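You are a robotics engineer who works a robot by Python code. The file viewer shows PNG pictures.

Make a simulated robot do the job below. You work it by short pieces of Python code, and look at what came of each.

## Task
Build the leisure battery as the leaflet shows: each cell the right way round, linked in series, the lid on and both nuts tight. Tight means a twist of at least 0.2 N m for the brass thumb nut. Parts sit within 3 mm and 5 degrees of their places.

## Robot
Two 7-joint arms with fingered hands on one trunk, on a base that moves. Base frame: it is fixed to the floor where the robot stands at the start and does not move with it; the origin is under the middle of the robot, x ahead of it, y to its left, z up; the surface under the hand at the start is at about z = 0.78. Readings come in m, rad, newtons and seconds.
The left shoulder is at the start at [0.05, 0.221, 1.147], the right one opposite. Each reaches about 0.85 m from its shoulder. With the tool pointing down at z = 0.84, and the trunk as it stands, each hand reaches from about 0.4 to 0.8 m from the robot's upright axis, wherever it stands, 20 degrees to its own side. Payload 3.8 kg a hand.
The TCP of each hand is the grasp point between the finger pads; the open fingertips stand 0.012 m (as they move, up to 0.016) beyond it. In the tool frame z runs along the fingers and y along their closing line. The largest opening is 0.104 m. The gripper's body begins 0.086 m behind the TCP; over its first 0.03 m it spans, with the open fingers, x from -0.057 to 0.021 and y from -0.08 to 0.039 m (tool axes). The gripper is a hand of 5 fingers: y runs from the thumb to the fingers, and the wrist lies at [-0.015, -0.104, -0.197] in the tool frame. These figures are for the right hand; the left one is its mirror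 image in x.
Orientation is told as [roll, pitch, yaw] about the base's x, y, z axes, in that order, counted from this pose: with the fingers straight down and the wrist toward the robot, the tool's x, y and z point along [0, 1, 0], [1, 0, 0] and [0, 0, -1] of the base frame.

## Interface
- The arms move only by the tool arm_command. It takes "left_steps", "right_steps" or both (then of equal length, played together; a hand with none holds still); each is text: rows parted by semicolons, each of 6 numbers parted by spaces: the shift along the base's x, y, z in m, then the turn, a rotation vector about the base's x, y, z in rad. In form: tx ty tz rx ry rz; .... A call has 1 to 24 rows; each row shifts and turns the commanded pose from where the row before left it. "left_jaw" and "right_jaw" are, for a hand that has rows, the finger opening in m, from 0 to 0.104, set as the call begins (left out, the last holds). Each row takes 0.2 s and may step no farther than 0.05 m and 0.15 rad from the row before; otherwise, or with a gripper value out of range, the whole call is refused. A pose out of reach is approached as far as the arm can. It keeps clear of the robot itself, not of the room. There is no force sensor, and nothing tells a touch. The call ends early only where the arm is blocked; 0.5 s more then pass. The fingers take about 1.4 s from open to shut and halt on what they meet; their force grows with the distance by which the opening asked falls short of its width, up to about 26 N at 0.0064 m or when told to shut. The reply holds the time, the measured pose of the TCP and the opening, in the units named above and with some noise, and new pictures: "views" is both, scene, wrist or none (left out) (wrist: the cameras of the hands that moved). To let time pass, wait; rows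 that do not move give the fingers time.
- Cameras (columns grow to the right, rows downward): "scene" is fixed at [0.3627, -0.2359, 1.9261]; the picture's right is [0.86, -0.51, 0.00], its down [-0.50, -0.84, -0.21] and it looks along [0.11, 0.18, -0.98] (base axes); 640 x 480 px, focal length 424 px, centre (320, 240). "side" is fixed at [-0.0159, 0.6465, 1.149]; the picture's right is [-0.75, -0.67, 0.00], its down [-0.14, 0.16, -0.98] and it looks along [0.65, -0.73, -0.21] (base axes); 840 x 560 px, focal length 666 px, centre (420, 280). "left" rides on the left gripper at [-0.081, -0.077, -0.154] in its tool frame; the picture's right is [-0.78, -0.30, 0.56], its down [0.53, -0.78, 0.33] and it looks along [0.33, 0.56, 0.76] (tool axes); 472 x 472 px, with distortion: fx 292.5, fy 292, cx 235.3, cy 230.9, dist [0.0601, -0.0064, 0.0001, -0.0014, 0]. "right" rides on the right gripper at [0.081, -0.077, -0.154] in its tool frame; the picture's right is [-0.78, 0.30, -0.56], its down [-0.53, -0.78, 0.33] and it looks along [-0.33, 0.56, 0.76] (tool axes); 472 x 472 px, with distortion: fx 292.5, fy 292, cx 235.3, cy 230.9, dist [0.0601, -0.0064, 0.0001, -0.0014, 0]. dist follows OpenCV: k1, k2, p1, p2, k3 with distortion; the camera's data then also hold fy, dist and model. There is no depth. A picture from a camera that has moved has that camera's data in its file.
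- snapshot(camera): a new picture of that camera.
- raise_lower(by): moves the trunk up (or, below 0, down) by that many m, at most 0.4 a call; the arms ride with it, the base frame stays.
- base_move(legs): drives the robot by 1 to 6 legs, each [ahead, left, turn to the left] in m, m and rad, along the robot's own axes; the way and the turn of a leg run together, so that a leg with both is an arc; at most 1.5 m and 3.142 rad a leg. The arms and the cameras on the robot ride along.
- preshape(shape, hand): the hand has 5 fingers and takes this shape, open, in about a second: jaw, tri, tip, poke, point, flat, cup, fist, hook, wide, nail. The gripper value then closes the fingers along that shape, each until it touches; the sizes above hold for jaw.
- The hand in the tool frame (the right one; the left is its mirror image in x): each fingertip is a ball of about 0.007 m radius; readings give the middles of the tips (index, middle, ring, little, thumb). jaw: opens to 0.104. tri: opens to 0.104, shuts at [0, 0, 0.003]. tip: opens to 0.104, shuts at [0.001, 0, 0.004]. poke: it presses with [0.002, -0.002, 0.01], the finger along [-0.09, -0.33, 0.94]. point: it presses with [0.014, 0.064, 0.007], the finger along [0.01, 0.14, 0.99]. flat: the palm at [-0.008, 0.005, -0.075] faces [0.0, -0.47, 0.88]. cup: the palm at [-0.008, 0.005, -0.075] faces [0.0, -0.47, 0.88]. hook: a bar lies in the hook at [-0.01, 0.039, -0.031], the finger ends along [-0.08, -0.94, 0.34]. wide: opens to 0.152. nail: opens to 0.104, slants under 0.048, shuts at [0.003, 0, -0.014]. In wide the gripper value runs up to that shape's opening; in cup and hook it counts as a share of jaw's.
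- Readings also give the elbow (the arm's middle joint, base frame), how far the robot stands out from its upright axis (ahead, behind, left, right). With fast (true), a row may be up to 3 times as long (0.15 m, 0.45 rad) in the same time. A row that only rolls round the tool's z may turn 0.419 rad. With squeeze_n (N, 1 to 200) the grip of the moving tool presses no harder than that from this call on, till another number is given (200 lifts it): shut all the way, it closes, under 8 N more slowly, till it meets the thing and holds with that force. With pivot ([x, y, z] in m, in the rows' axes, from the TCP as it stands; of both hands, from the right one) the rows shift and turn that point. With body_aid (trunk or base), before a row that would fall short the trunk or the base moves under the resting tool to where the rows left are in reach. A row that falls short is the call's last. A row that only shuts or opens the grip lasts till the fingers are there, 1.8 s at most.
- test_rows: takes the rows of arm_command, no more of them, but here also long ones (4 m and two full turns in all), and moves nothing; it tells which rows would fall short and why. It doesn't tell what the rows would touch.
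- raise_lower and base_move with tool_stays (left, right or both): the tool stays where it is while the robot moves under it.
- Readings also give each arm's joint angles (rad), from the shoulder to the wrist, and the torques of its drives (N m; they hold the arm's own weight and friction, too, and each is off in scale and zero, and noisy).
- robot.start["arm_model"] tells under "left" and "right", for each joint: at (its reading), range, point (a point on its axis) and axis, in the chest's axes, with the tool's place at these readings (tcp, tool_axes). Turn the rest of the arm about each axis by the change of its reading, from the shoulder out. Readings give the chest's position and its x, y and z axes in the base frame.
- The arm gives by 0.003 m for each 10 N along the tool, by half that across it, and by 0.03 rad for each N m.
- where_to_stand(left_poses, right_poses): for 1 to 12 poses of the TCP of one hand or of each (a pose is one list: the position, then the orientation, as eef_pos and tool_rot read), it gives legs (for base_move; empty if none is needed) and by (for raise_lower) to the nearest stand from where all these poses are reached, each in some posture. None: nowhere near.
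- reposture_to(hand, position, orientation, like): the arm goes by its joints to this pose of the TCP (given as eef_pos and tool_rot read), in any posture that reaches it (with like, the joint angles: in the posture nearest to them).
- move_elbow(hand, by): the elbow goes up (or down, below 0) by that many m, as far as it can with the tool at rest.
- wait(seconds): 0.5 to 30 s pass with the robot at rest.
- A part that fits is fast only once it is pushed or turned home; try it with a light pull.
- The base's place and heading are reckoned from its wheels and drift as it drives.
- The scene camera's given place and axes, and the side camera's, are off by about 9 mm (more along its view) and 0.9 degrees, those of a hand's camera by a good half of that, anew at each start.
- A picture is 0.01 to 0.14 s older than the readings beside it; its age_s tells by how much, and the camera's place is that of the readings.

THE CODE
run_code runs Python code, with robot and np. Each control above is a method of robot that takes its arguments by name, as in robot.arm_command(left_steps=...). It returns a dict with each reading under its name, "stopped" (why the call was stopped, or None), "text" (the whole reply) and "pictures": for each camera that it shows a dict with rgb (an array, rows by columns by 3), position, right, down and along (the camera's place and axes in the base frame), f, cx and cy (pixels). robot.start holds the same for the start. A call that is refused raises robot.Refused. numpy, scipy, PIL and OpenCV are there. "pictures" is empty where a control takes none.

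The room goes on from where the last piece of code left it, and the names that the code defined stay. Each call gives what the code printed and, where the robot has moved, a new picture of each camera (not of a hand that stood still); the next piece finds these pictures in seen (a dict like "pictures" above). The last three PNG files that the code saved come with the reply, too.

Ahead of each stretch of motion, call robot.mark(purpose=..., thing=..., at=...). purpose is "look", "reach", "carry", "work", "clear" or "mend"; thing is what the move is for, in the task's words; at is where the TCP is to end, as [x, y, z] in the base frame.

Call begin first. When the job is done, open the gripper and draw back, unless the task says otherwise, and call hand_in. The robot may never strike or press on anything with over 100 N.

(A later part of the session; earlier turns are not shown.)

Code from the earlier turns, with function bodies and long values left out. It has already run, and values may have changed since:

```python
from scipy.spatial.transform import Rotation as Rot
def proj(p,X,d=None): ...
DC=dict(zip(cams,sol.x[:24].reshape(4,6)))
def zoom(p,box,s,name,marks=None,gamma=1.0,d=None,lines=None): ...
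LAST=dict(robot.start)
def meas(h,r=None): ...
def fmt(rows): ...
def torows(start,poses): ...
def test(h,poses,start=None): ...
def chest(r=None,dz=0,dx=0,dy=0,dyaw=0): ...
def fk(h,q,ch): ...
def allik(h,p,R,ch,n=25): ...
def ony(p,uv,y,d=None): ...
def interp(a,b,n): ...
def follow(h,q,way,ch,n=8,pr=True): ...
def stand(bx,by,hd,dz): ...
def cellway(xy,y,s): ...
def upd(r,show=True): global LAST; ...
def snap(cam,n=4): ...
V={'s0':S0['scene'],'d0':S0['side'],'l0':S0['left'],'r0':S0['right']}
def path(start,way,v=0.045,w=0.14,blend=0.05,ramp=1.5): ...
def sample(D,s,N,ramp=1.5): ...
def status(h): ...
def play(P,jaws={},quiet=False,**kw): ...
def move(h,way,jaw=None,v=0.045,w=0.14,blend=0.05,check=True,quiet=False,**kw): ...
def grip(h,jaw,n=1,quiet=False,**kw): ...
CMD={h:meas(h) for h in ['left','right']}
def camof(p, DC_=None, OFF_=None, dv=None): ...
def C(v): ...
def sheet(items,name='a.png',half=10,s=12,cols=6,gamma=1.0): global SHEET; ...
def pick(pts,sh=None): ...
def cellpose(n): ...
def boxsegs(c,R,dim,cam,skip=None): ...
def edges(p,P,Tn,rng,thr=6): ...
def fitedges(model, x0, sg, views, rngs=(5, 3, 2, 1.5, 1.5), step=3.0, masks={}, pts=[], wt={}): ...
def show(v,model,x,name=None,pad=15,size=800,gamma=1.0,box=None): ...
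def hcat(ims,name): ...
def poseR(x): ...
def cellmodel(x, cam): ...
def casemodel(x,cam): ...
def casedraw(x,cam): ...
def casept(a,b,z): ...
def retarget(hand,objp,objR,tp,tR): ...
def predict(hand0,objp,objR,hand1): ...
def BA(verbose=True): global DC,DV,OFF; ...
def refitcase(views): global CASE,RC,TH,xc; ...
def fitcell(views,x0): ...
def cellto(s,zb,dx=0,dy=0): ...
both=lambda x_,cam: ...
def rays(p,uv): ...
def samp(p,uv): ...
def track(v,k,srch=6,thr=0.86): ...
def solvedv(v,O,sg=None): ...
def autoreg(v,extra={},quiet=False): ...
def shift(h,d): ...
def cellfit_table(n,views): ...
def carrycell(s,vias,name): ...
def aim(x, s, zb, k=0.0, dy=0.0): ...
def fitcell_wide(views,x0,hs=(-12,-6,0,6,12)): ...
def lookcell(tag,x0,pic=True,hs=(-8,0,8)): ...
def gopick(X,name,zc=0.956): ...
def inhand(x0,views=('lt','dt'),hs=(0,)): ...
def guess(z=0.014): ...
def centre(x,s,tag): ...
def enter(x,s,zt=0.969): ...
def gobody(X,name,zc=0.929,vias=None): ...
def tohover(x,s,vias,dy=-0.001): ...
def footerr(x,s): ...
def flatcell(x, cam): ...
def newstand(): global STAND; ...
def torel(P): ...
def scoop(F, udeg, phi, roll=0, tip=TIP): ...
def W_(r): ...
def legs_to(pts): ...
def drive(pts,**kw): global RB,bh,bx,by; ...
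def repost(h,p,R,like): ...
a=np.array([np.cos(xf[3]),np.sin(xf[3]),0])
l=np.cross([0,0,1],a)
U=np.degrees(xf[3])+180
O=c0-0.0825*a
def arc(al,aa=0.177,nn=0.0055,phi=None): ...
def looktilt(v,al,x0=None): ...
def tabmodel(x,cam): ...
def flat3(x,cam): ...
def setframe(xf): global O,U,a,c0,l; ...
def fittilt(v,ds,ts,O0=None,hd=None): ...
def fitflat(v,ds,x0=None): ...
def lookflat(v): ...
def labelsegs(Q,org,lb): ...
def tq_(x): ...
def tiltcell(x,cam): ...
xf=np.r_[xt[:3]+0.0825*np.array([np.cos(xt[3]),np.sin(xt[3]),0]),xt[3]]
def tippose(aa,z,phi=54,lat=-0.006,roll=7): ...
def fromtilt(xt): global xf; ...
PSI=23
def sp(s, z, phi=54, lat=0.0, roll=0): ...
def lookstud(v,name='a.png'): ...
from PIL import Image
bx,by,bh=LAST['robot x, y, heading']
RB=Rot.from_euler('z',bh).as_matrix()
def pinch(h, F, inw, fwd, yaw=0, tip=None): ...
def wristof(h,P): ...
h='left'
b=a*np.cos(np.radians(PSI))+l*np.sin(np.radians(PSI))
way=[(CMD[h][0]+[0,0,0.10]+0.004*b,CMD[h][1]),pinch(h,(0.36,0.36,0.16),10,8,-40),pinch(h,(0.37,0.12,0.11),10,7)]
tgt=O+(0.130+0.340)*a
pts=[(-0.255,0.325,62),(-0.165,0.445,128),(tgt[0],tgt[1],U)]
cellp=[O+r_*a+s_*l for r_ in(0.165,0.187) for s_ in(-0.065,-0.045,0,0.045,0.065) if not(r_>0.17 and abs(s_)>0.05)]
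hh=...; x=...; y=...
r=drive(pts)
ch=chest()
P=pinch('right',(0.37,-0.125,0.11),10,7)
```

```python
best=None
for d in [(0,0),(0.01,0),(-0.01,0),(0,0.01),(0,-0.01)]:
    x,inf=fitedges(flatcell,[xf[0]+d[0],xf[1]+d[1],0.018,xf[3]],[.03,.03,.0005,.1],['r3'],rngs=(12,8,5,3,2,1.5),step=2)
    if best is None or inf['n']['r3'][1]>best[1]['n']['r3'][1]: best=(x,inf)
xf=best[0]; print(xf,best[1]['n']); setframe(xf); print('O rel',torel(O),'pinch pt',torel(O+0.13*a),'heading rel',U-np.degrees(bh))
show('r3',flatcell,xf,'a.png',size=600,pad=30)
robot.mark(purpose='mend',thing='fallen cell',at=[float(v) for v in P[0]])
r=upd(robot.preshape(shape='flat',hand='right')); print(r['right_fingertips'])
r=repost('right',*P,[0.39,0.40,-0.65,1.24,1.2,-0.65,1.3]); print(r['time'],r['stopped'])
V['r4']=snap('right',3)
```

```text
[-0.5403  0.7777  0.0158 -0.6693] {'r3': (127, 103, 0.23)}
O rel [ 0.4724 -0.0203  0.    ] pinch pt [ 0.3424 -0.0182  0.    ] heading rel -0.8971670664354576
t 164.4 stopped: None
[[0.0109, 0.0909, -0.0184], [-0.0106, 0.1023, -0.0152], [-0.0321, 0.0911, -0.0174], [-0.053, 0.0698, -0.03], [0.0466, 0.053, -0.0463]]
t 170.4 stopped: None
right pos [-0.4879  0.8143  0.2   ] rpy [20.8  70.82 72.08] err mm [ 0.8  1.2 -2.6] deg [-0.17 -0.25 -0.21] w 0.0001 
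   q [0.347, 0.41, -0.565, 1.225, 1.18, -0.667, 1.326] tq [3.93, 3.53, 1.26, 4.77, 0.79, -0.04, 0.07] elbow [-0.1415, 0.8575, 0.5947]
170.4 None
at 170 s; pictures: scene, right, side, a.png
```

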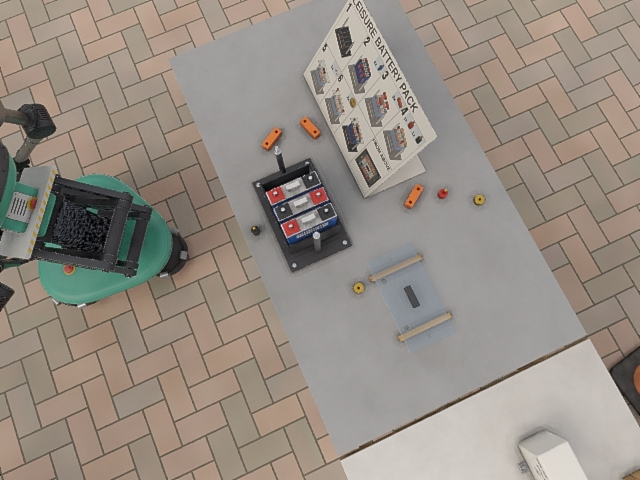

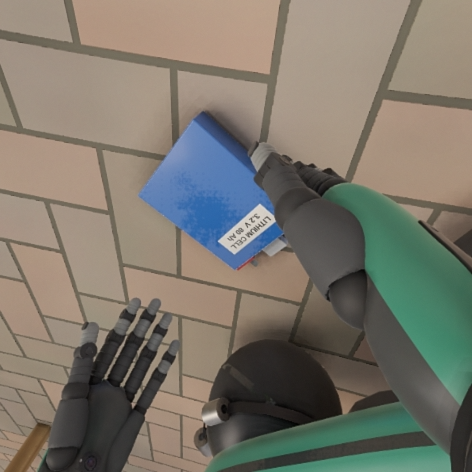

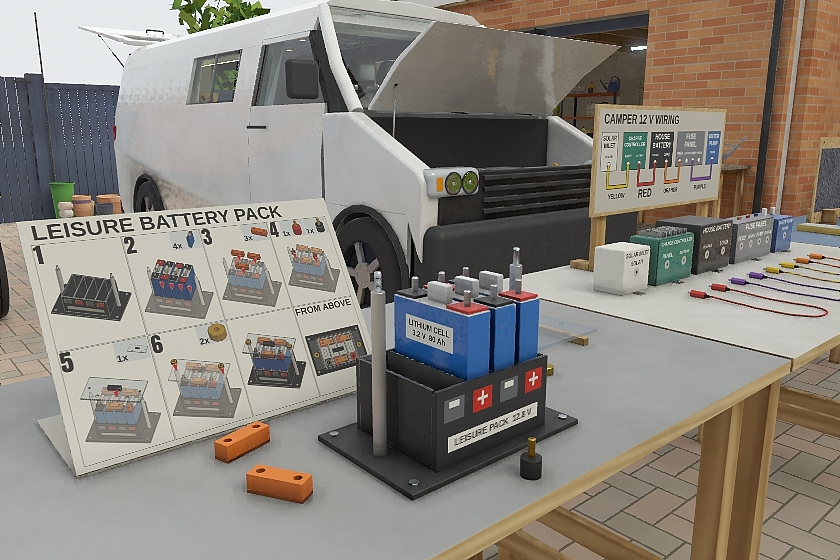

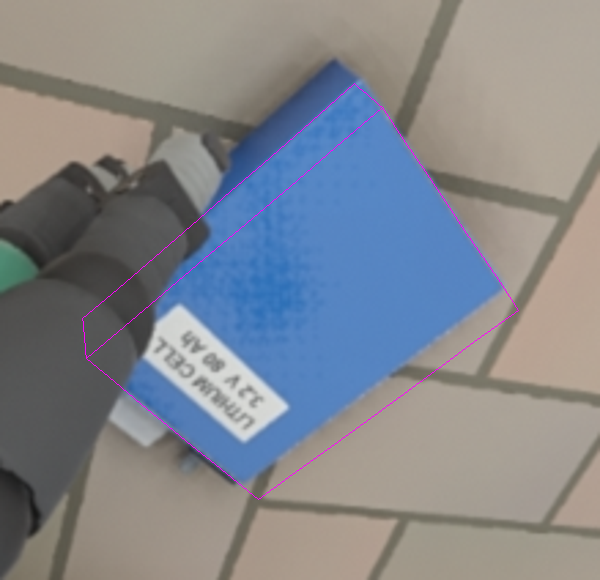

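```python
V['r5']=snap('left',3)
best=None
for dy in [0.012,0.018,0.024]:
  for dx in [-0.005,0.005]:
    x0=xf[:3]+RB@[dx,dy,0]
    x,inf=fitedges(flatcell,[x0[0],x0[1],0.018,xf[3]],[.03,.03,.0005,.1],['r5'],rngs=(8,5,3,2,1.5),step=2)
    if best is None or inf['n']['r5'][1]>best[1]['n']['r5'][1]: best=(x,inf)
xf=best[0]; print(xf,best[1]['n']); setframe(xf)
xt=fittilt('r5',[0],[0]); fromtilt(xt); print('O rel',torel(O),'pinch pt',torel(O+0.13*a),'heading rel',U-np.degrees(bh))
show('r5',tiltcell,xt,'a.png',size=600,pad=30)
show('r4',tiltcell,xt,'b.png',size=600,pad=30)
def tips(h,r=None):
    r=r or LAST; p,R=meas(h,r); return p+np.array(r[h+'_fingertips'])@R.T
zoom(V['r4'],(40,270,220,450),4,'c.png',marks=proj(C('r4'),tips('left')))
print(DC)
```

```text
[-0.5493  0.766   0.0149 -0.6637] {'r5': (197, 171, 0.22)}
r5 pivot [ 0.0005 -0.0033  0.0005] deg [-37.8   0.3  -1.3] {'r5': (234, 205, 0.12)} [104] 
 tips (along,lat,normal) [[0.0799, -0.1212, 0.121], [0.1014, -0.1189, 0.1073], [0.1231, -0.1216, 0.1141], [0.1485, -0.123, 0.1378], [0.0568, -0.1328, 0.1686]]
O rel [ 0.4719 -0.0017  0.    ] pinch pt [ 0.3419 -0.0009  0.    ] heading rel -0.38146081038050283
{'scene': array([ 0.0044,  0.0023, -0.0025, -0.0137, -0.0053,  0.0126]), 'side': array([ 0.0015, -0.0022, -0.0041, -0.0126, -0.0039, -0.0016]), 'left': array([-0.0016,  0.0031, -0.0129, -0.0008, -0.0075, -0.0006]), 'right': array([-0.0044, -0.002 , -0.0065, -0.0018,  0.0025, -0.0044])}
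at 170 s; pictures: a.png, b.png, c.png
```

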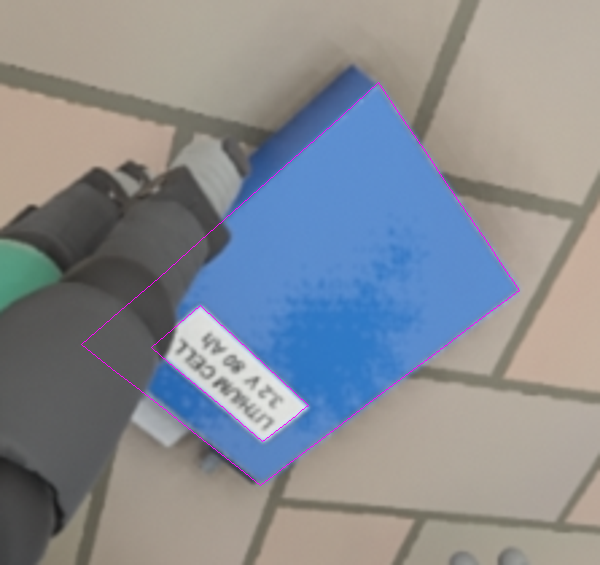

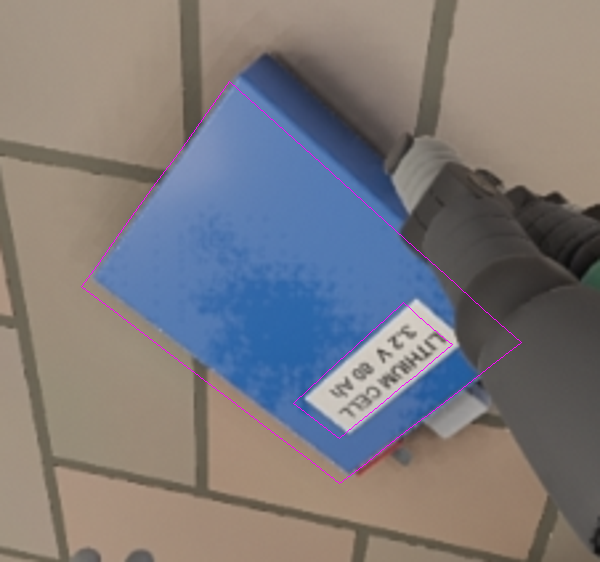

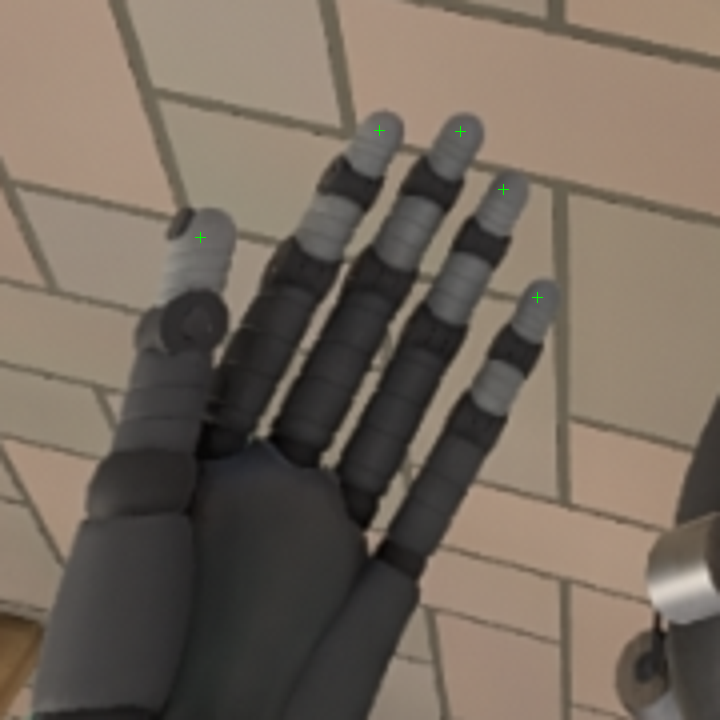

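```python
print(LAST['right_fingertips'],LAST['left_fingertips'])
YC=-0.003; XP=0.339
def both(wayL,wayR,v=0.045,w=0.14,check=True,quiet=False,N=None,jaws={},**kw):
    A=path(CMD['left'],wayL,v,w,0.05); B=path(CMD['right'],wayR,v,w,0.05); N=N or max(A[2],B[2])
    P={'left':sample(A[0],A[1],N),'right':sample(B[0],B[1],N)}
    if check:
        t=robot.test_rows(**{h+'_steps':fmt(torows(CMD[h],P[h] if N<=24 else P[h][::-1][::2][::-1])) for h in P})['text']
        if 'short' in t: print(t); raise RuntimeError('not in reach')
    return play(P,jaws,quiet,**kw)
def pp(h,gap,z=0.015,x=None,inw=10,fwd=6):
    s=1 if h=='left' else -1
    return pinch(h,(XP if x is None else x,YC+s*(0.072+gap),z),inw,fwd)
robot.mark(purpose='mend',thing='fallen cell',at=[float(v) for v in pp('left',0.01)[0]])
both([pp('left',0.018,0.05),pp('left',0.010)],[pp('right',0.018,0.05),pp('right',0.010)],v=0.025)
def showtips():
    for h in ['left','right']: print(h,[torel(t).round(4).tolist() for t in tips(h)[:3]])
showtips()
V['r6']=snap('left',3); V['r7']=snap('right',3); showtips()
```

```text
[[0.0127, 0.0947, -0.022], [-0.0113, 0.1063, -0.0188], [-0.0326, 0.0972, -0.0237], [-0.0543, 0.0725, -0.0325], [0.0396, 0.0562, -0.0473]] [[-0.0122, 0.0962, -0.024], [0.0108, 0.1061, -0.0187], [0.0315, 0.0979, -0.0241], [0.0538, 0.0729, -0.0332], [-0.041, 0.0569, -0.0477]]
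right hand would fall short: row 6 (row 6: the arm is stretched; short by 0.005 m and 0.0 rad; no clear posture reaches the last pose from here; with body_aid the robot looks for a place from which the rows are in reach)
left fingertips at the last pose, as now bent (base frame): [[-0.58, 0.677, 0.023], [-0.562, 0.666, 0.009], [-0.546, 0.651, 0.016], [-0.526, 0.635, 0.04], [-0.605, 0.684, 0.07]]
right fingertips at the last pose, as now bent (base frame): [[-0.474, 0.815, 0.025], [-0.457, 0.802, 0.01], [-0.437, 0.79, 0.018], [-0.418, 0.777, 0.041], [-0.486, 0.839, 0.071]]
Traceback (most recent call last):
  File "code88", line 14, in <module>
    both([pp('left',0.018,0.05),pp('left',0.010)],[pp('right',0.018,0.05),pp('right',0.010)],v=0.025)
    ~~~~^^^^^^^^^^^^^^^^^^^^^^^^^^^^^^^^^^^^^^^^^^^^^^^^^^^^^^^^^^^^^^^^^^^^^^^^^^^^^^^^^^^^^^^^^^^^^
  File "code88", line 8, in both
    if 'short' in t: print(t); raise RuntimeError('not in reach')
                               ^^^^^^^^^^^^^^^^^^^^^^^^^^^^^^^^^^
RuntimeError: not in reach
at 170 s; pictures: scene, side
```

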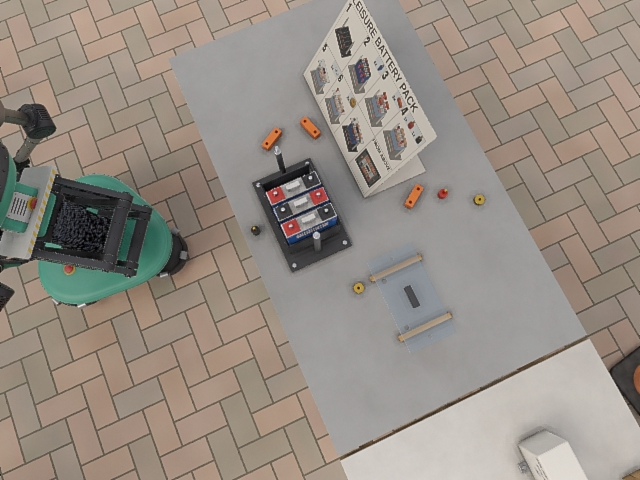

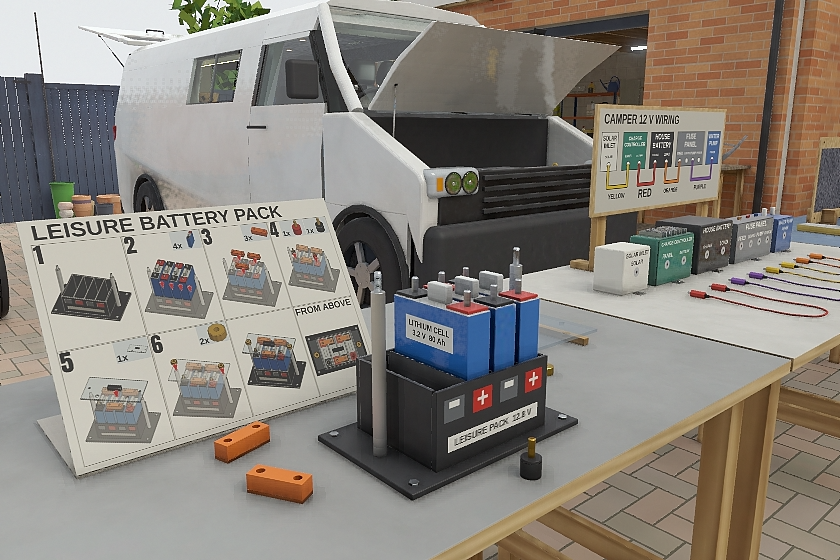

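```python
TF=np.array([0.011,0.1062,-0.0187]); ch=chest()
for h in ['left','right']:
    sh=fk(h,LAST[h+'_joint angles'],ch)[2][1]; print(h,torel(sh),'fk err',fk(h,LAST[h+'_joint angles'],ch)[0]-meas(h)[0])
    for inw,fwd in [(12,7),(10,7),(10,8),(8,7),(8,8)]:
        out=[]
        for z in [0.012,0.015,0.018,0.021]:
            P=pp(h,0.005,z,inw=inw,fwd=fwd); t=test(h,[pp(h,0.018,0.05,inw=inw,fwd=fwd),P]).split('\n')[0]
            out.append('%.3f d%.4f %s'%(z,np.linalg.norm(wristof(h,P)-sh),'ok' if 'short' not in t else ('body' if 'body;' in t or "robot's body" in t else 'far')))
        print(inw,fwd,torel(wristof(h,P)).round(3),out)
```

```text
left [0.1526 0.2189 0.8691] fk err [ 0.0011 -0.0002  0.0006]
12 7 [0.304 0.188 0.27 ] ['0.012 d0.6273 far', '0.015 d0.6244 ok', '0.018 d0.6215 ok', '0.021 d0.6186 ok']
10 7 [0.304 0.179 0.274] ['0.012 d0.6240 ok', '0.015 d0.6211 ok', '0.018 d0.6182 ok', '0.021 d0.6153 ok']
10 8 [0.299 0.179 0.273] ['0.012 d0.6236 ok', '0.015 d0.6207 ok', '0.018 d0.6178 ok', '0.021 d0.6149 ok']
8 7 [0.303 0.17  0.278] ['0.012 d0.6212 ok', '0.015 d0.6183 ok', '0.018 d0.6154 ok', '0.021 d0.6125 ok']
8 8 [0.299 0.17  0.277] ['0.012 d0.6208 ok', '0.015 d0.6179 ok', '0.018 d0.6150 ok', '0.021 d0.6121 ok']
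right [ 0.1519 -0.2233  0.8691] fk err [ 0.0014 -0.0017  0.0017]
12 7 [ 0.304 -0.194  0.27 ] ['0.012 d0.6274 far', '0.015 d0.6245 far', '0.018 d0.6216 ok', '0.021 d0.6187 ok']
10 7 [ 0.304 -0.185  0.274] ['0.012 d0.6241 far', '0.015 d0.6212 ok', '0.018 d0.6183 ok', '0.021 d0.6154 ok']
10 8 [ 0.299 -0.185  0.273] ['0.012 d0.6237 ok', '0.015 d0.6208 ok', '0.018 d0.6179 ok', '0.021 d0.6150 ok']
8 7 [ 0.303 -0.176  0.278] ['0.012 d0.6213 ok', '0.015 d0.6184 ok', '0.018 d0.6155 ok', '0.021 d0.6126 ok']
8 8 [ 0.299 -0.176  0.277] ['0.012 d0.6208 ok', '0.015 d0.6179 ok', '0.018 d0.6150 ok', '0.021 d0.6121 ok']
at 170 s; pictures: scene, side
```

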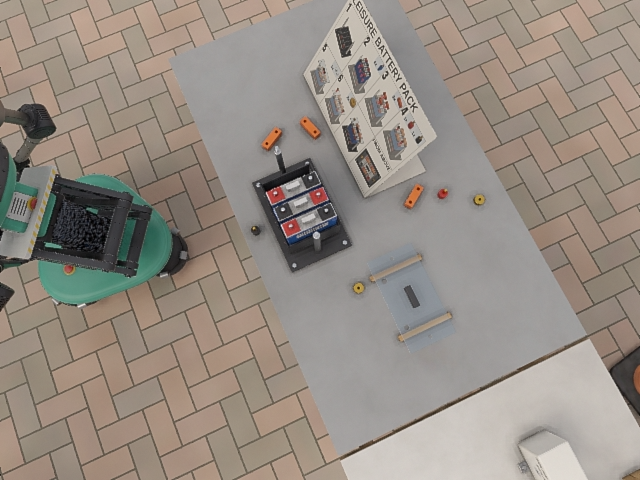

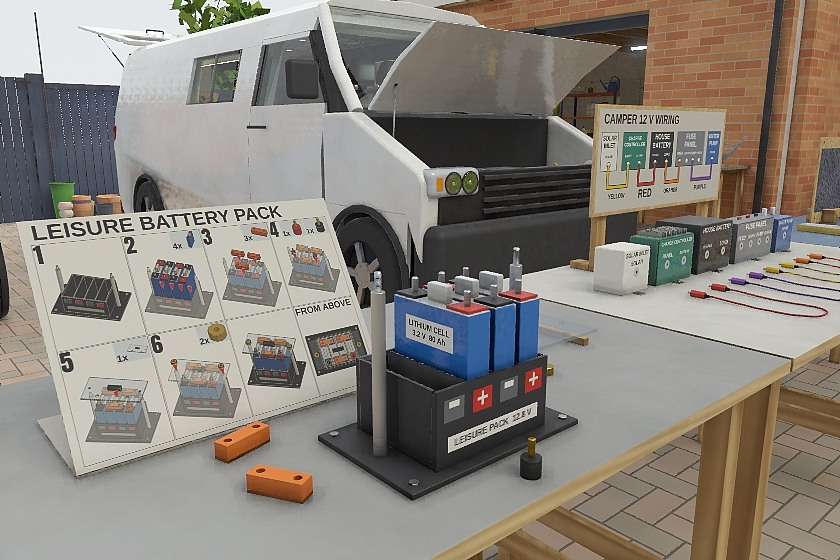

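```python
def pp(h,gap,z=0.015,x=None,inw=10,fwd=8):
    s=1 if h=='left' else -1
    return pinch(h,(XP if x is None else x,YC+s*(0.072+gap),z),inw,fwd)
robot.mark(purpose='mend',thing='fallen cell',at=[float(v) for v in pp('left',0.008)[0]])
both([pp('left',0.016,0.05),pp('left',0.008)],[pp('right',0.016,0.05),pp('right',0.008)],v=0.025)
def showtips():
    for h in ['left','right']: print(h,[torel(t).round(4).tolist() for t in tips(h)[:3]])
showtips()
V['r6']=snap('left',3); V['r7']=snap('right',3); showtips()
TQ0={h:np.array(LAST[h+'_joint torques']) for h in CMD}
show('r6',tiltcell,xt,'a.png',size=600,pad=30); show('r7',tiltcell,xt,'b.png',size=600,pad=30)
```

```text
t 172.8 rows 6
left pos [-0.5249  0.7089  0.1081] rpy [ -24.06   70.19 -150.4 ] err mm [ 0.7 -0.4 -2.7] deg [-0.2   0.08 -0.14] w 0.0 
   q [0.618, -0.021, -0.25, 0.311, 1.428, -0.559, 0.463] tq [4.56, -2.28, 0.52, 1.0, -0.16, -0.2, -0.22] elbow [-0.5318, 0.4866, 0.5793]
right pos [-0.4865  0.7544  0.106 ] rpy [23.2  70.53 74.54] err mm [ 3.4 -1.6 -4.8] deg [-0.28 -0.36 -0.02] w 0.0001 
   q [0.651, -0.002, -0.421, 0.255, 1.637, -0.541, 0.419] tq [4.59, -0.45, -0.39, 2.7, 0.49, -0.51, 0.12] elbow [-0.2809, 0.8233, 0.5809]
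left [[0.3596, 0.0791, 0.0267], [0.3384, 0.0772, 0.0126], [0.3166, 0.0799, 0.0191]]
right [[0.3554, -0.0879, 0.0238], [0.3343, -0.0839, 0.0101], [0.3118, -0.0857, 0.0173]]
left [[0.3596, 0.0791, 0.0267], [0.3384, 0.0772, 0.0126], [0.3166, 0.0799, 0.0191]]
right [[0.3554, -0.0879, 0.0238], [0.3343, -0.0839, 0.0101], [0.3118, -0.0857, 0.0173]]
at 173 s; pictures: scene, right, left, side, a.png, b.png
```

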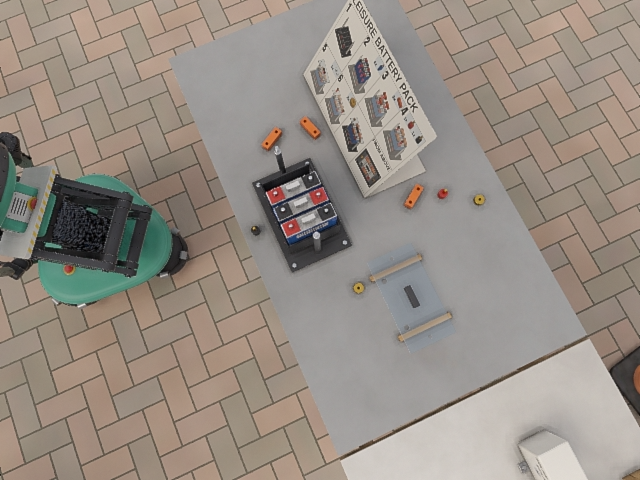

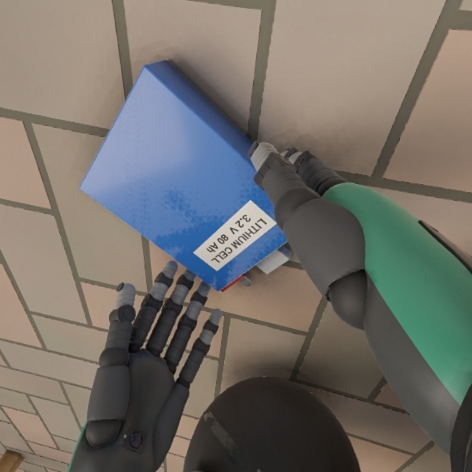

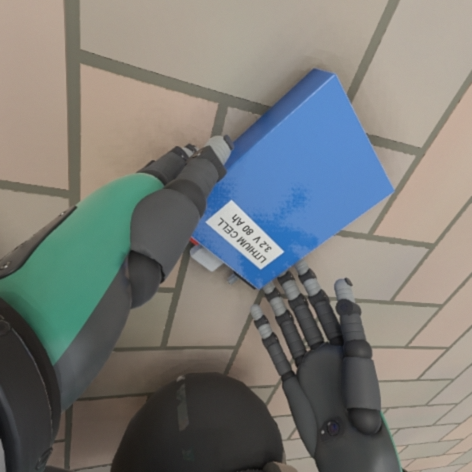

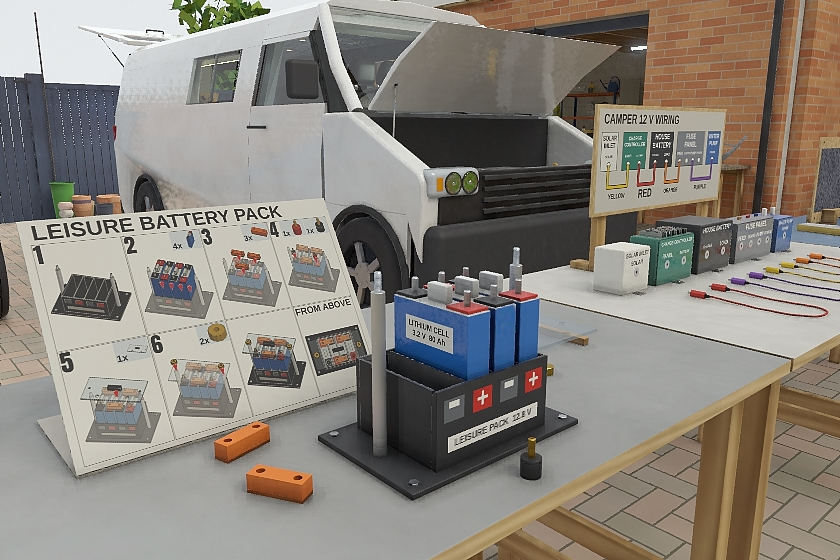

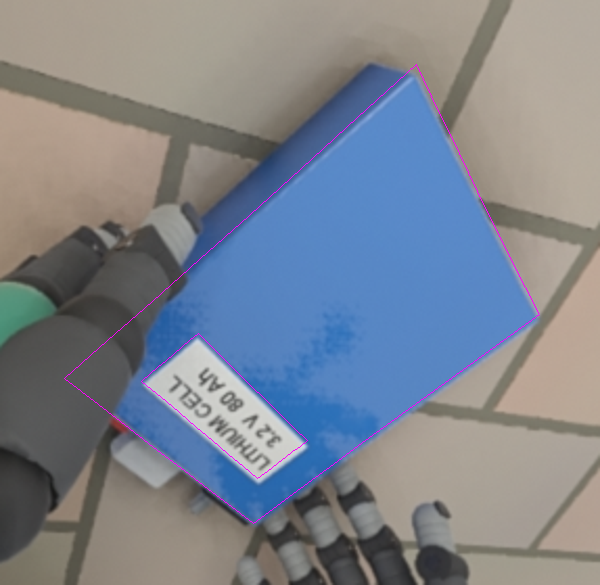

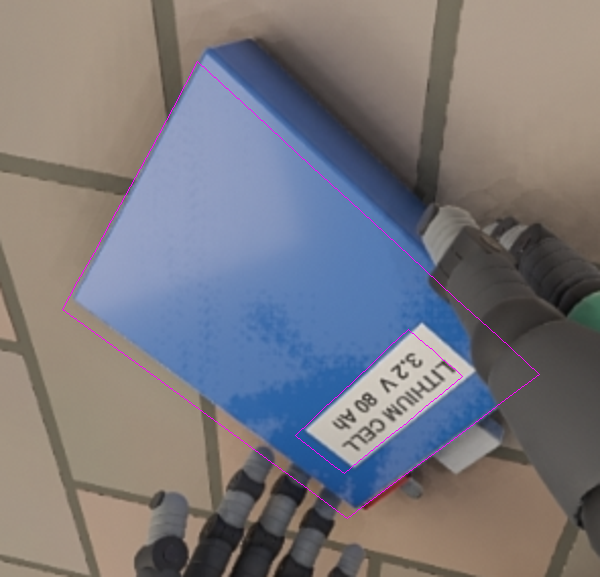

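```python
ADJ={'left':np.array([0.002,0,0.0]),'right':np.array([0.005,0.001,0.002])}
def sq(h,ang,F=None,inw=10,fwd=8,gap=-0.002):
    s=1 if h=='left' else -1
    F=np.array([XP,YC,0.015] if F is None else F)+ADJ[h]+[0,s*(0.072+gap),0]
    P=pinch(h,F,inw,fwd); wr=wristof(h,P)
    Q=Rot.from_rotvec(RB@(Rot.from_euler('y',-np.radians(fwd)).as_matrix()@[-s*ang,0,0])).as_matrix()
    return wr+Q@(P[0]-wr),Q@P[1]
def cmdtip(h,P): return torel(P[0]+P[1]@(TF*[1 if h=='left' else -1,1,1]))
for h in CMD: print(cmdtip(h,sq(h,0)),cmdtip(h,sq(h,0.10)))
robot.mark(purpose='mend',thing='fallen cell',at=[float(v) for v in sq('left',0.1)[0]])
P={h:[sq(h,0,gap=0.003),sq(h,0.01),sq(h,0.04),sq(h,0.07),sq(h,0.10)] for h in ['left','right']}
t=robot.test_rows(**{h+'_steps':fmt(torows(CMD[h],P[h])) for h in P})['text']; print(t[:300])
assert 'short' not in t
play(P); showtips()
for h in CMD: print(h,LAST[h+'_fingertips'][:3],(np.array(LAST[h+'_joint torques'])-TQ0[h]).round(1))
```

```text
[0.341 0.067 0.015] [0.3394 0.042  0.0266]
[ 0.344 -0.072  0.017] [ 0.3424 -0.047   0.0286]
left hand would fall short: row 5 (row 5: the arm would meet the robot's body; short by 0.004 m and 0.017 rad; no clear posture reaches the last pose from here; with body_aid the robot looks for a place from which the rows are in reach)
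left fingertips at the last pose, as now bent (base frame): [[-
Traceback (most recent call last):
  File "code91", line 13, in <module>
    assert 'short' not in t
           ^^^^^^^^^^^^^^^^
AssertionError
at 173 s; pictures: scene, side
```

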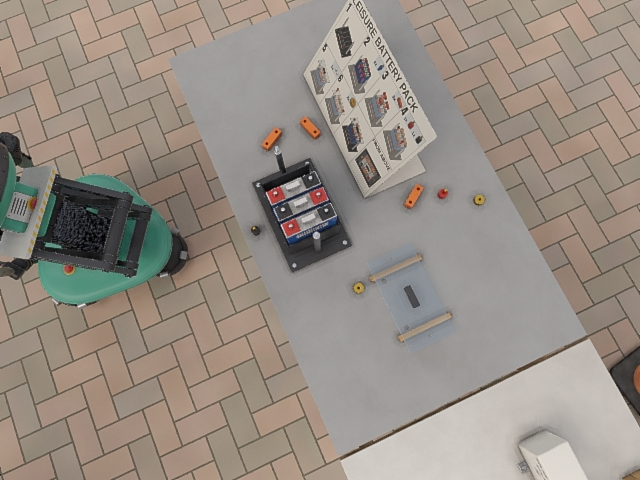

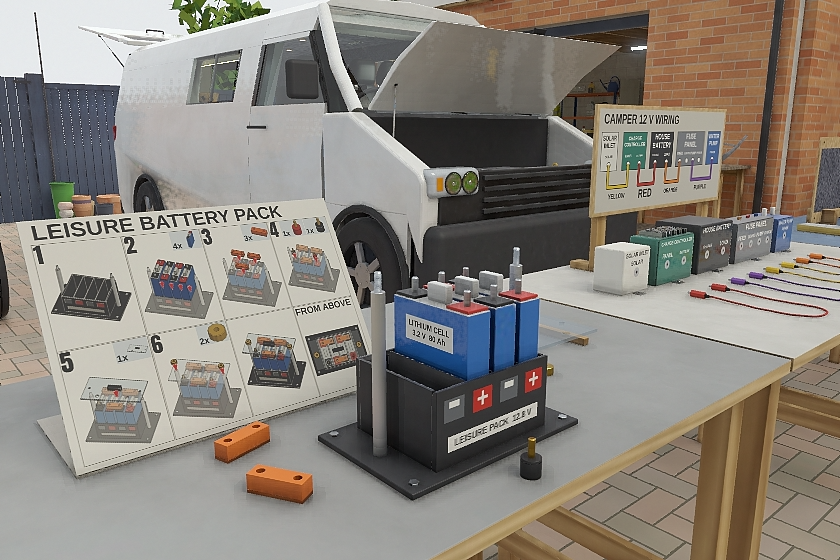

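```python
def test2(P):
    return robot.test_rows(**{h+'_steps':fmt(torows(CMD[h],P[h])) for h in P})['text']
for fw in [7.5,7,6.5,6]:
    P={h:[sq(h,0,gap=0.003,fwd=fw)]+[sq(h,k,fwd=fw) for k in(0.01,0.04,0.07,0.10,0.14)] for h in ['left','right']}
    t=test2(P); print(fw,[s[:140] for s in t.split('\n') if 'fingertips' not in s])
    if 'short' not in t: break
assert 'short' not in t
FW=fw
play({h:P[h][:5] for h in P}); showtips()
for h in CMD: print(h,LAST[h+'_fingertips'][:3],(np.array(LAST[h+'_joint torques'])-TQ0[h]).round(1))
```

```text
7.5 ["left hand would fall short: row 6 (row 6: the arm would meet the robot's body; short by 0.009 m and 0.035 rad; no clear posture reaches the ", "right hand would fall short: row 6 (row 6: the arm would meet the robot's body; short by 0.004 m and 0.017 rad; no clear posture reaches the"]
7 ["left hand would fall short: row 6 (row 6: the arm would meet the robot's body; short by 0.007 m and 0.035 rad; no clear posture reaches the "]
6.5 ["left hand would fall short: row 6 (row 6: the arm would meet the robot's body; short by 0.007 m and 0.035 rad; no clear posture reaches the "]
6 ['every row is in reach']
t 174.3 rows 5
left pos [-0.52    0.7254  0.1167] rpy [ -21.31   74.03 -147.99] err mm [ -6.8  -6.2 -10.4] deg [-2.26  1.4   0.29] w 0.0 
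   q [0.691, -0.049, -0.232, 0.204, 1.445, -0.613, 0.44] tq [4.84, -13.61, 0.0, 2.89, 0.75, -3.73, -0.25] elbow [-0.5409, 0.5033, 0.583]
right pos [-0.5019  0.7465  0.116 ] rpy [20.8  73.68 72.88] err mm [  9.2   7.3 -13.1] deg [ 2.24 -2.05 -0.01] w 0.0001 
   q [0.672, -0.01, -0.443, 0.262, 1.609, -0.592, 0.492] tq [6.89, -20.9, -1.65, 6.71, 2.43, -4.63, -0.09] elbow [-0.29, 0.8243, 0.5825]
left [[0.3632, 0.0655, 0.0295], [0.3417, 0.0652, 0.015], [0.3183, 0.0651, 0.0235]]
right [[0.3619, -0.0755, 0.028], [0.3401, -0.0748, 0.0142], [0.3172, -0.0739, 0.0216]]
left [[-0.0124, 0.1001, -0.0305], [0.0104, 0.1119, -0.027], [0.0328, 0.1014, -0.0297]] [  0.3 -11.3  -0.5   1.9   0.9  -3.5  -0. ]
right [[0.0123, 0.1018, -0.0324], [-0.0108, 0.1127, -0.0285], [-0.0328, 0.1032, -0.0301]] [  2.3 -20.4  -1.3   4.    1.9  -4.1  -0.2]
at 174 s; pictures: scene, right, left, side
```

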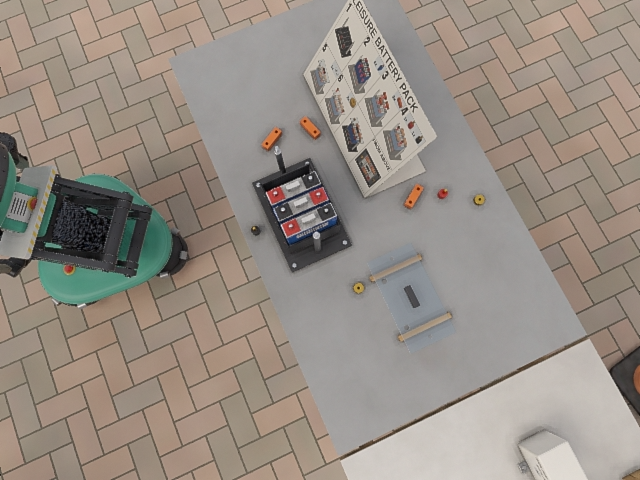

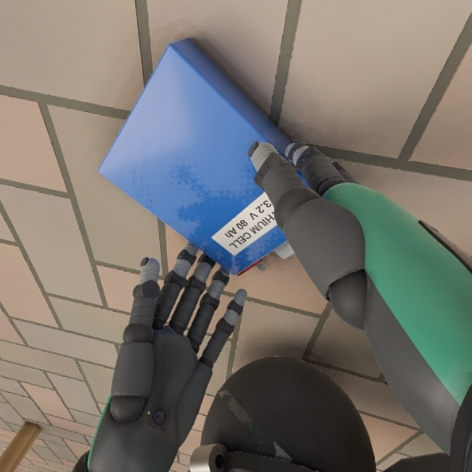

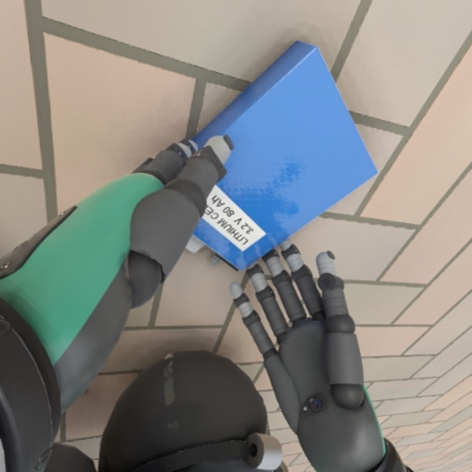

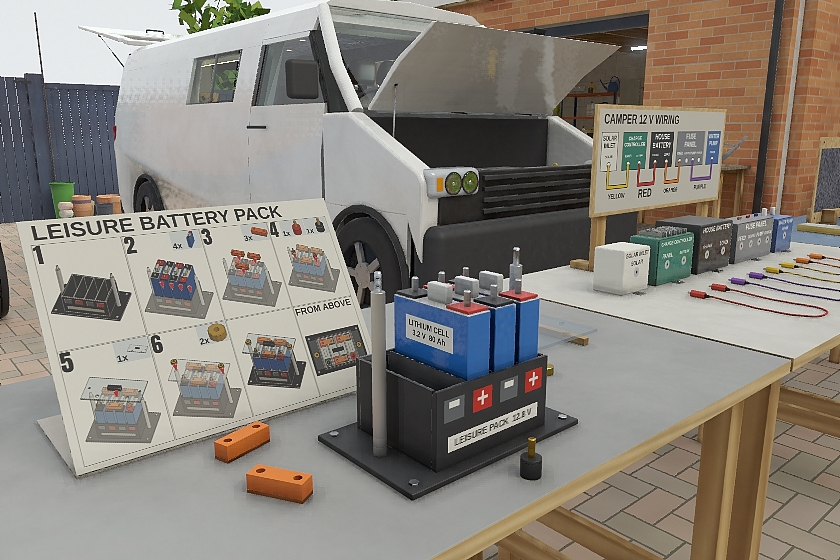

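```python
def arcd(th,r=0.142,hh=0.018):
    t=np.radians(th); return np.array([r-(r*np.cos(t)-hh*np.sin(t)),0,r*np.sin(t)+hh*np.cos(t)-hh])
def ap(h,th,ang=0.11,fwd=None,inw=10,gap=-0.002,d=(0,0,0)):
    return sq(h,ang,np.array([XP,YC,0.015])+arcd(th)+d,inw=inw,fwd=FW if fwd is None else fwd,gap=gap)
P={h:[ap(h,th,fwd=FW-0.4*th,inw=10+0.1*th) for th in(1.5,4,7,10,13,15)] for h in CMD}
t=test2(P); assert 'short' not in t,t
robot.mark(purpose='mend',thing='fallen cell',at=[float(v) for v in P['left'][-1][0]])
play(P); showtips()
for h in CMD: print(h,LAST[h+'_fingertips'][:3],(np.array(LAST[h+'_joint torques'])-TQ0[h]).round(1))
def incell(x):
    Q=tq_(x)
    for h in CMD: print(h,'tips in cell (along,lat,normal)',((tips(h)[:4]-x[:3])@Q).round(4).tolist())
V['r8']=snap('left',3); xt=fittilt('r8',[0],[0,5,10,13,15]); incell(xt); show('r8',tiltcell,xt,'a.png',size=600,pad=30)
```

```text
t 176.1 rows 6
left pos [-0.5406  0.7299  0.1532] rpy [  -0.     75.29 -127.65] err mm [ -9.6 -13.3 -12.9] deg [-3.58  2.75 -0.21] w 0.096 
   q [0.504, 0.131, -0.464, 0.782, 1.197, -0.744, 1.101] tq [4.83, -18.31, -4.34, 8.61, 3.7, -3.31, -0.32] elbow [-0.5233, 0.4368, 0.5726]
right pos [-0.513   0.7655  0.1514] rpy [-0.69 75.52 51.97] err mm [ 14.   12.1 -16.7] deg [ 3.3  -2.74  0.09] w 0.0001 
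   q [0.541, 0.187, -0.62, 0.771, 1.347, -0.686, 1.114] tq [7.22, -25.82, -4.6, 13.58, 6.52, -3.34, -0.04] elbow [-0.2245, 0.838, 0.5811]
left [[0.3732, 0.0671, 0.0675], [0.3498, 0.0667, 0.0534], [0.3292, 0.0667, 0.0644]]
right [[0.3728, -0.0733, 0.0644], [0.3492, -0.0719, 0.0528], [0.3292, -0.071, 0.0635]]
left [[-0.012, 0.0951, -0.0246], [0.0114, 0.1086, -0.0206], [0.032, 0.0979, -0.0233]] [  0.3 -16.   -4.9   7.6   3.9  -3.1  -0.1]
right [[0.0122, 0.0961, -0.0242], [-0.0113, 0.107, -0.0199], [-0.0314, 0.0965, -0.0216]] [  2.6 -25.4  -4.2  10.9   6.   -2.8  -0.2]
r8 pivot [0.0005 0.0008 0.0022] deg [-39.3  16.6  -0.5] {'r8': (270, 235, 0.18)} [139, 139, 91, 86] 
 tips (along,lat,normal) [[0.1149, -0.0666, 0.0332], [0.1333, -0.0653, 0.0131], [0.1562, -0.0647, 0.0177], [0.184, -0.0683, 0.0365], [0.1001, -0.0802, 0.0816]]
left tips in cell (along,lat,normal) [[0.1149, -0.0666, 0.0332], [0.1333, -0.0653, 0.0131], [0.1562, -0.0647, 0.0177], [0.184, -0.0683, 0.0365]]
right tips in cell (along,lat,normal) [[0.11, 0.0737, 0.0327], [0.1293, 0.0732, 0.0149], [0.1516, 0.0729, 0.0193], [0.18, 0.0801, 0.0368]]
at 176 s; pictures: scene, right, left, side, a.png
```

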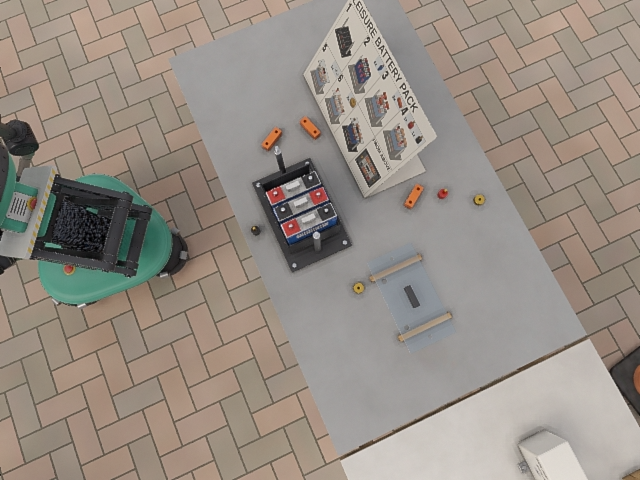

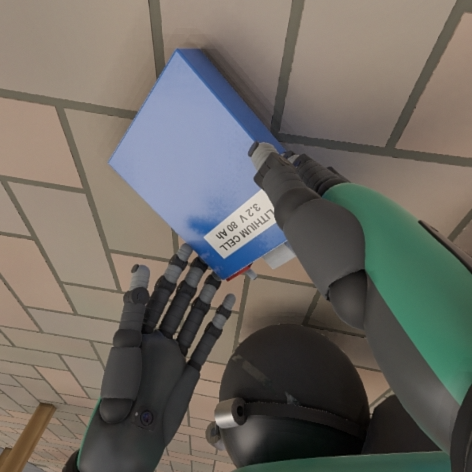

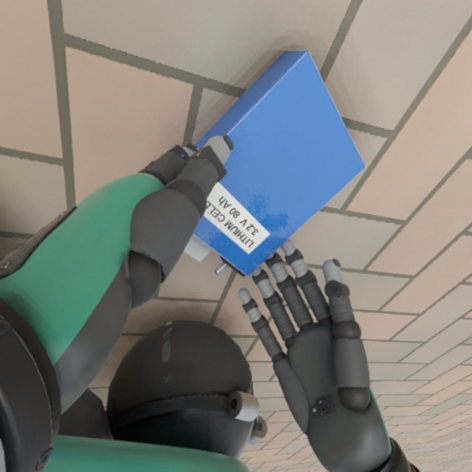

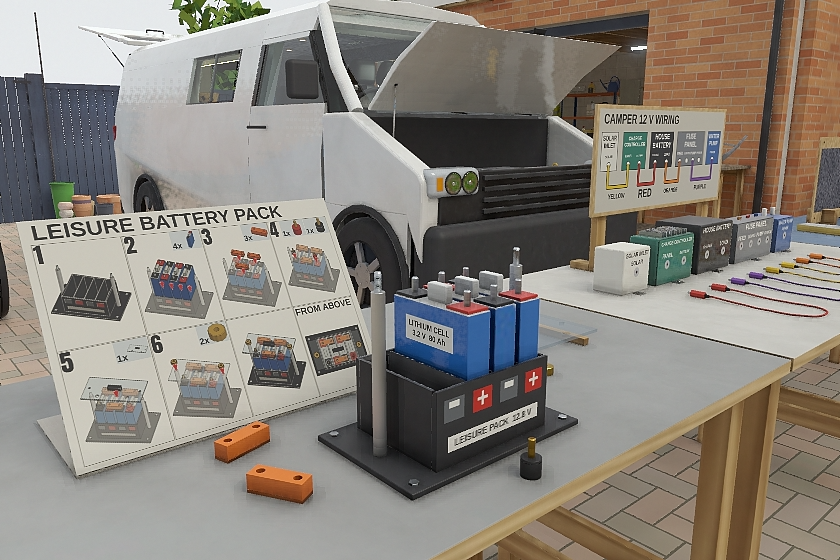

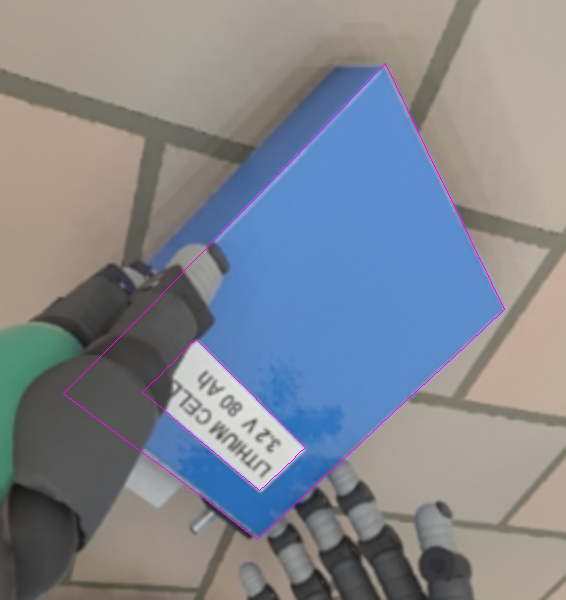

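```python
fwf=lambda th:np.interp(th,[15,55,90],[0,-13,-8]); inf_=lambda th:np.interp(th,[15,55,90],[11.5,14,15])
P={h:[ap(h,th,ang=0.105,fwd=fwf(th),inw=inf_(th)) for th in(18,22,27,32,37,42,47,51,54)] for h in CMD}
P2={h:[ap(h,th,ang=0.105,fwd=fwf(th),inw=inf_(th)) for th in(60,70,80,90)] for h in CMD}
t=test2({h:P[h]+P2[h] for h in P}); print(t[:200]); assert 'short' not in t,t
robot.mark(purpose='mend',thing='fallen cell',at=[float(v) for v in P['left'][-1][0]])
play(P); showtips()
for h in CMD: print(h,LAST[h+'_fingertips'][:3],(np.array(LAST[h+'_joint torques'])-TQ0[h]).round(1))
V['r9']=snap('left',3); xt=fittilt('r9',[0],[45,50,53,56,60]); incell(xt); show('r9',tiltcell,xt,'a.png',size=600,pad=30)
```

```text
every row is in reach
left fingertips at the last pose, as now bent (base frame): [[-0.688, 0.81, 0.159], [-0.667, 0.796, 0.149], [-0.653, 0.783, 0.162], [-0.643, 0.766, 0.19], [-0.725, 0.815, 0.195]]
t 178.3 rows 9
left pos [-0.6122  0.7804  0.2224] rpy [ 47.78  72.59 -81.76] err mm [ -7.2 -12.5 -11.5] deg [-3.04  2.2  -1.61] w 0.096 
   q [0.726, 0.187, -0.529, 0.826, 1.196, -1.079, 1.452] tq [9.8, -15.03, 0.45, 9.46, 4.84, -1.13, -0.06] elbow [-0.5859, 0.4609, 0.588]
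right pos [-0.5811  0.8227  0.2229] rpy [-48.13  72.48   6.36] err mm [ 13.1  10.8 -13. ] deg [ 2.83 -2.49  1.43] w 0.0001 
   q [0.763, 0.227, -0.646, 0.815, 1.302, -1.042, 1.464] tq [10.87, -19.9, 0.25, 13.07, 8.63, -1.28, 0.16] elbow [-0.2673, 0.8845, 0.5945]
left [[0.4401, 0.0665, 0.1336], [0.4154, 0.0656, 0.1254], [0.3977, 0.0669, 0.1421]]
right [[0.442, -0.0734, 0.1334], [0.4173, -0.074, 0.1268], [0.3986, -0.0738, 0.1405]]
left [[-0.0108, 0.0957, -0.0246], [0.0114, 0.1086, -0.0206], [0.0324, 0.0968, -0.0242]] [  5.2 -12.8  -0.1   8.5   5.   -0.9   0.2]
right [[0.0122, 0.0961, -0.0242], [-0.0104, 0.1079, -0.022], [-0.0317, 0.0988, -0.0235]] [  6.3 -19.4   0.6  10.4   8.1  -0.8   0. ]
r9 pivot [ 0.0038 -0.0003  0.0026] deg [-38.   56.2   0.2] {'r9': (278, 246, 0.13)} [135, 135, 135, 74] 
 tips (along,lat,normal) [[0.1248, -0.0675, 0.0494], [0.1317, -0.0665, 0.0244], [0.1554, -0.0677, 0.0189], [0.189, -0.0706, 0.0224], [0.1323, -0.0814, 0.1005]]
left tips in cell (along,lat,normal) [[0.1248, -0.0675, 0.0494], [0.1317, -0.0665, 0.0244], [0.1554, -0.0677, 0.0189], [0.189, -0.0706, 0.0224]]
right tips in cell (along,lat,normal) [[0.1228, 0.0724, 0.0514], [0.1311, 0.0731, 0.0272], [0.1529, 0.073, 0.0193], [0.1879, 0.0775, 0.0239]]
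at 178 s; pictures: scene, right, left, side, a.png
```

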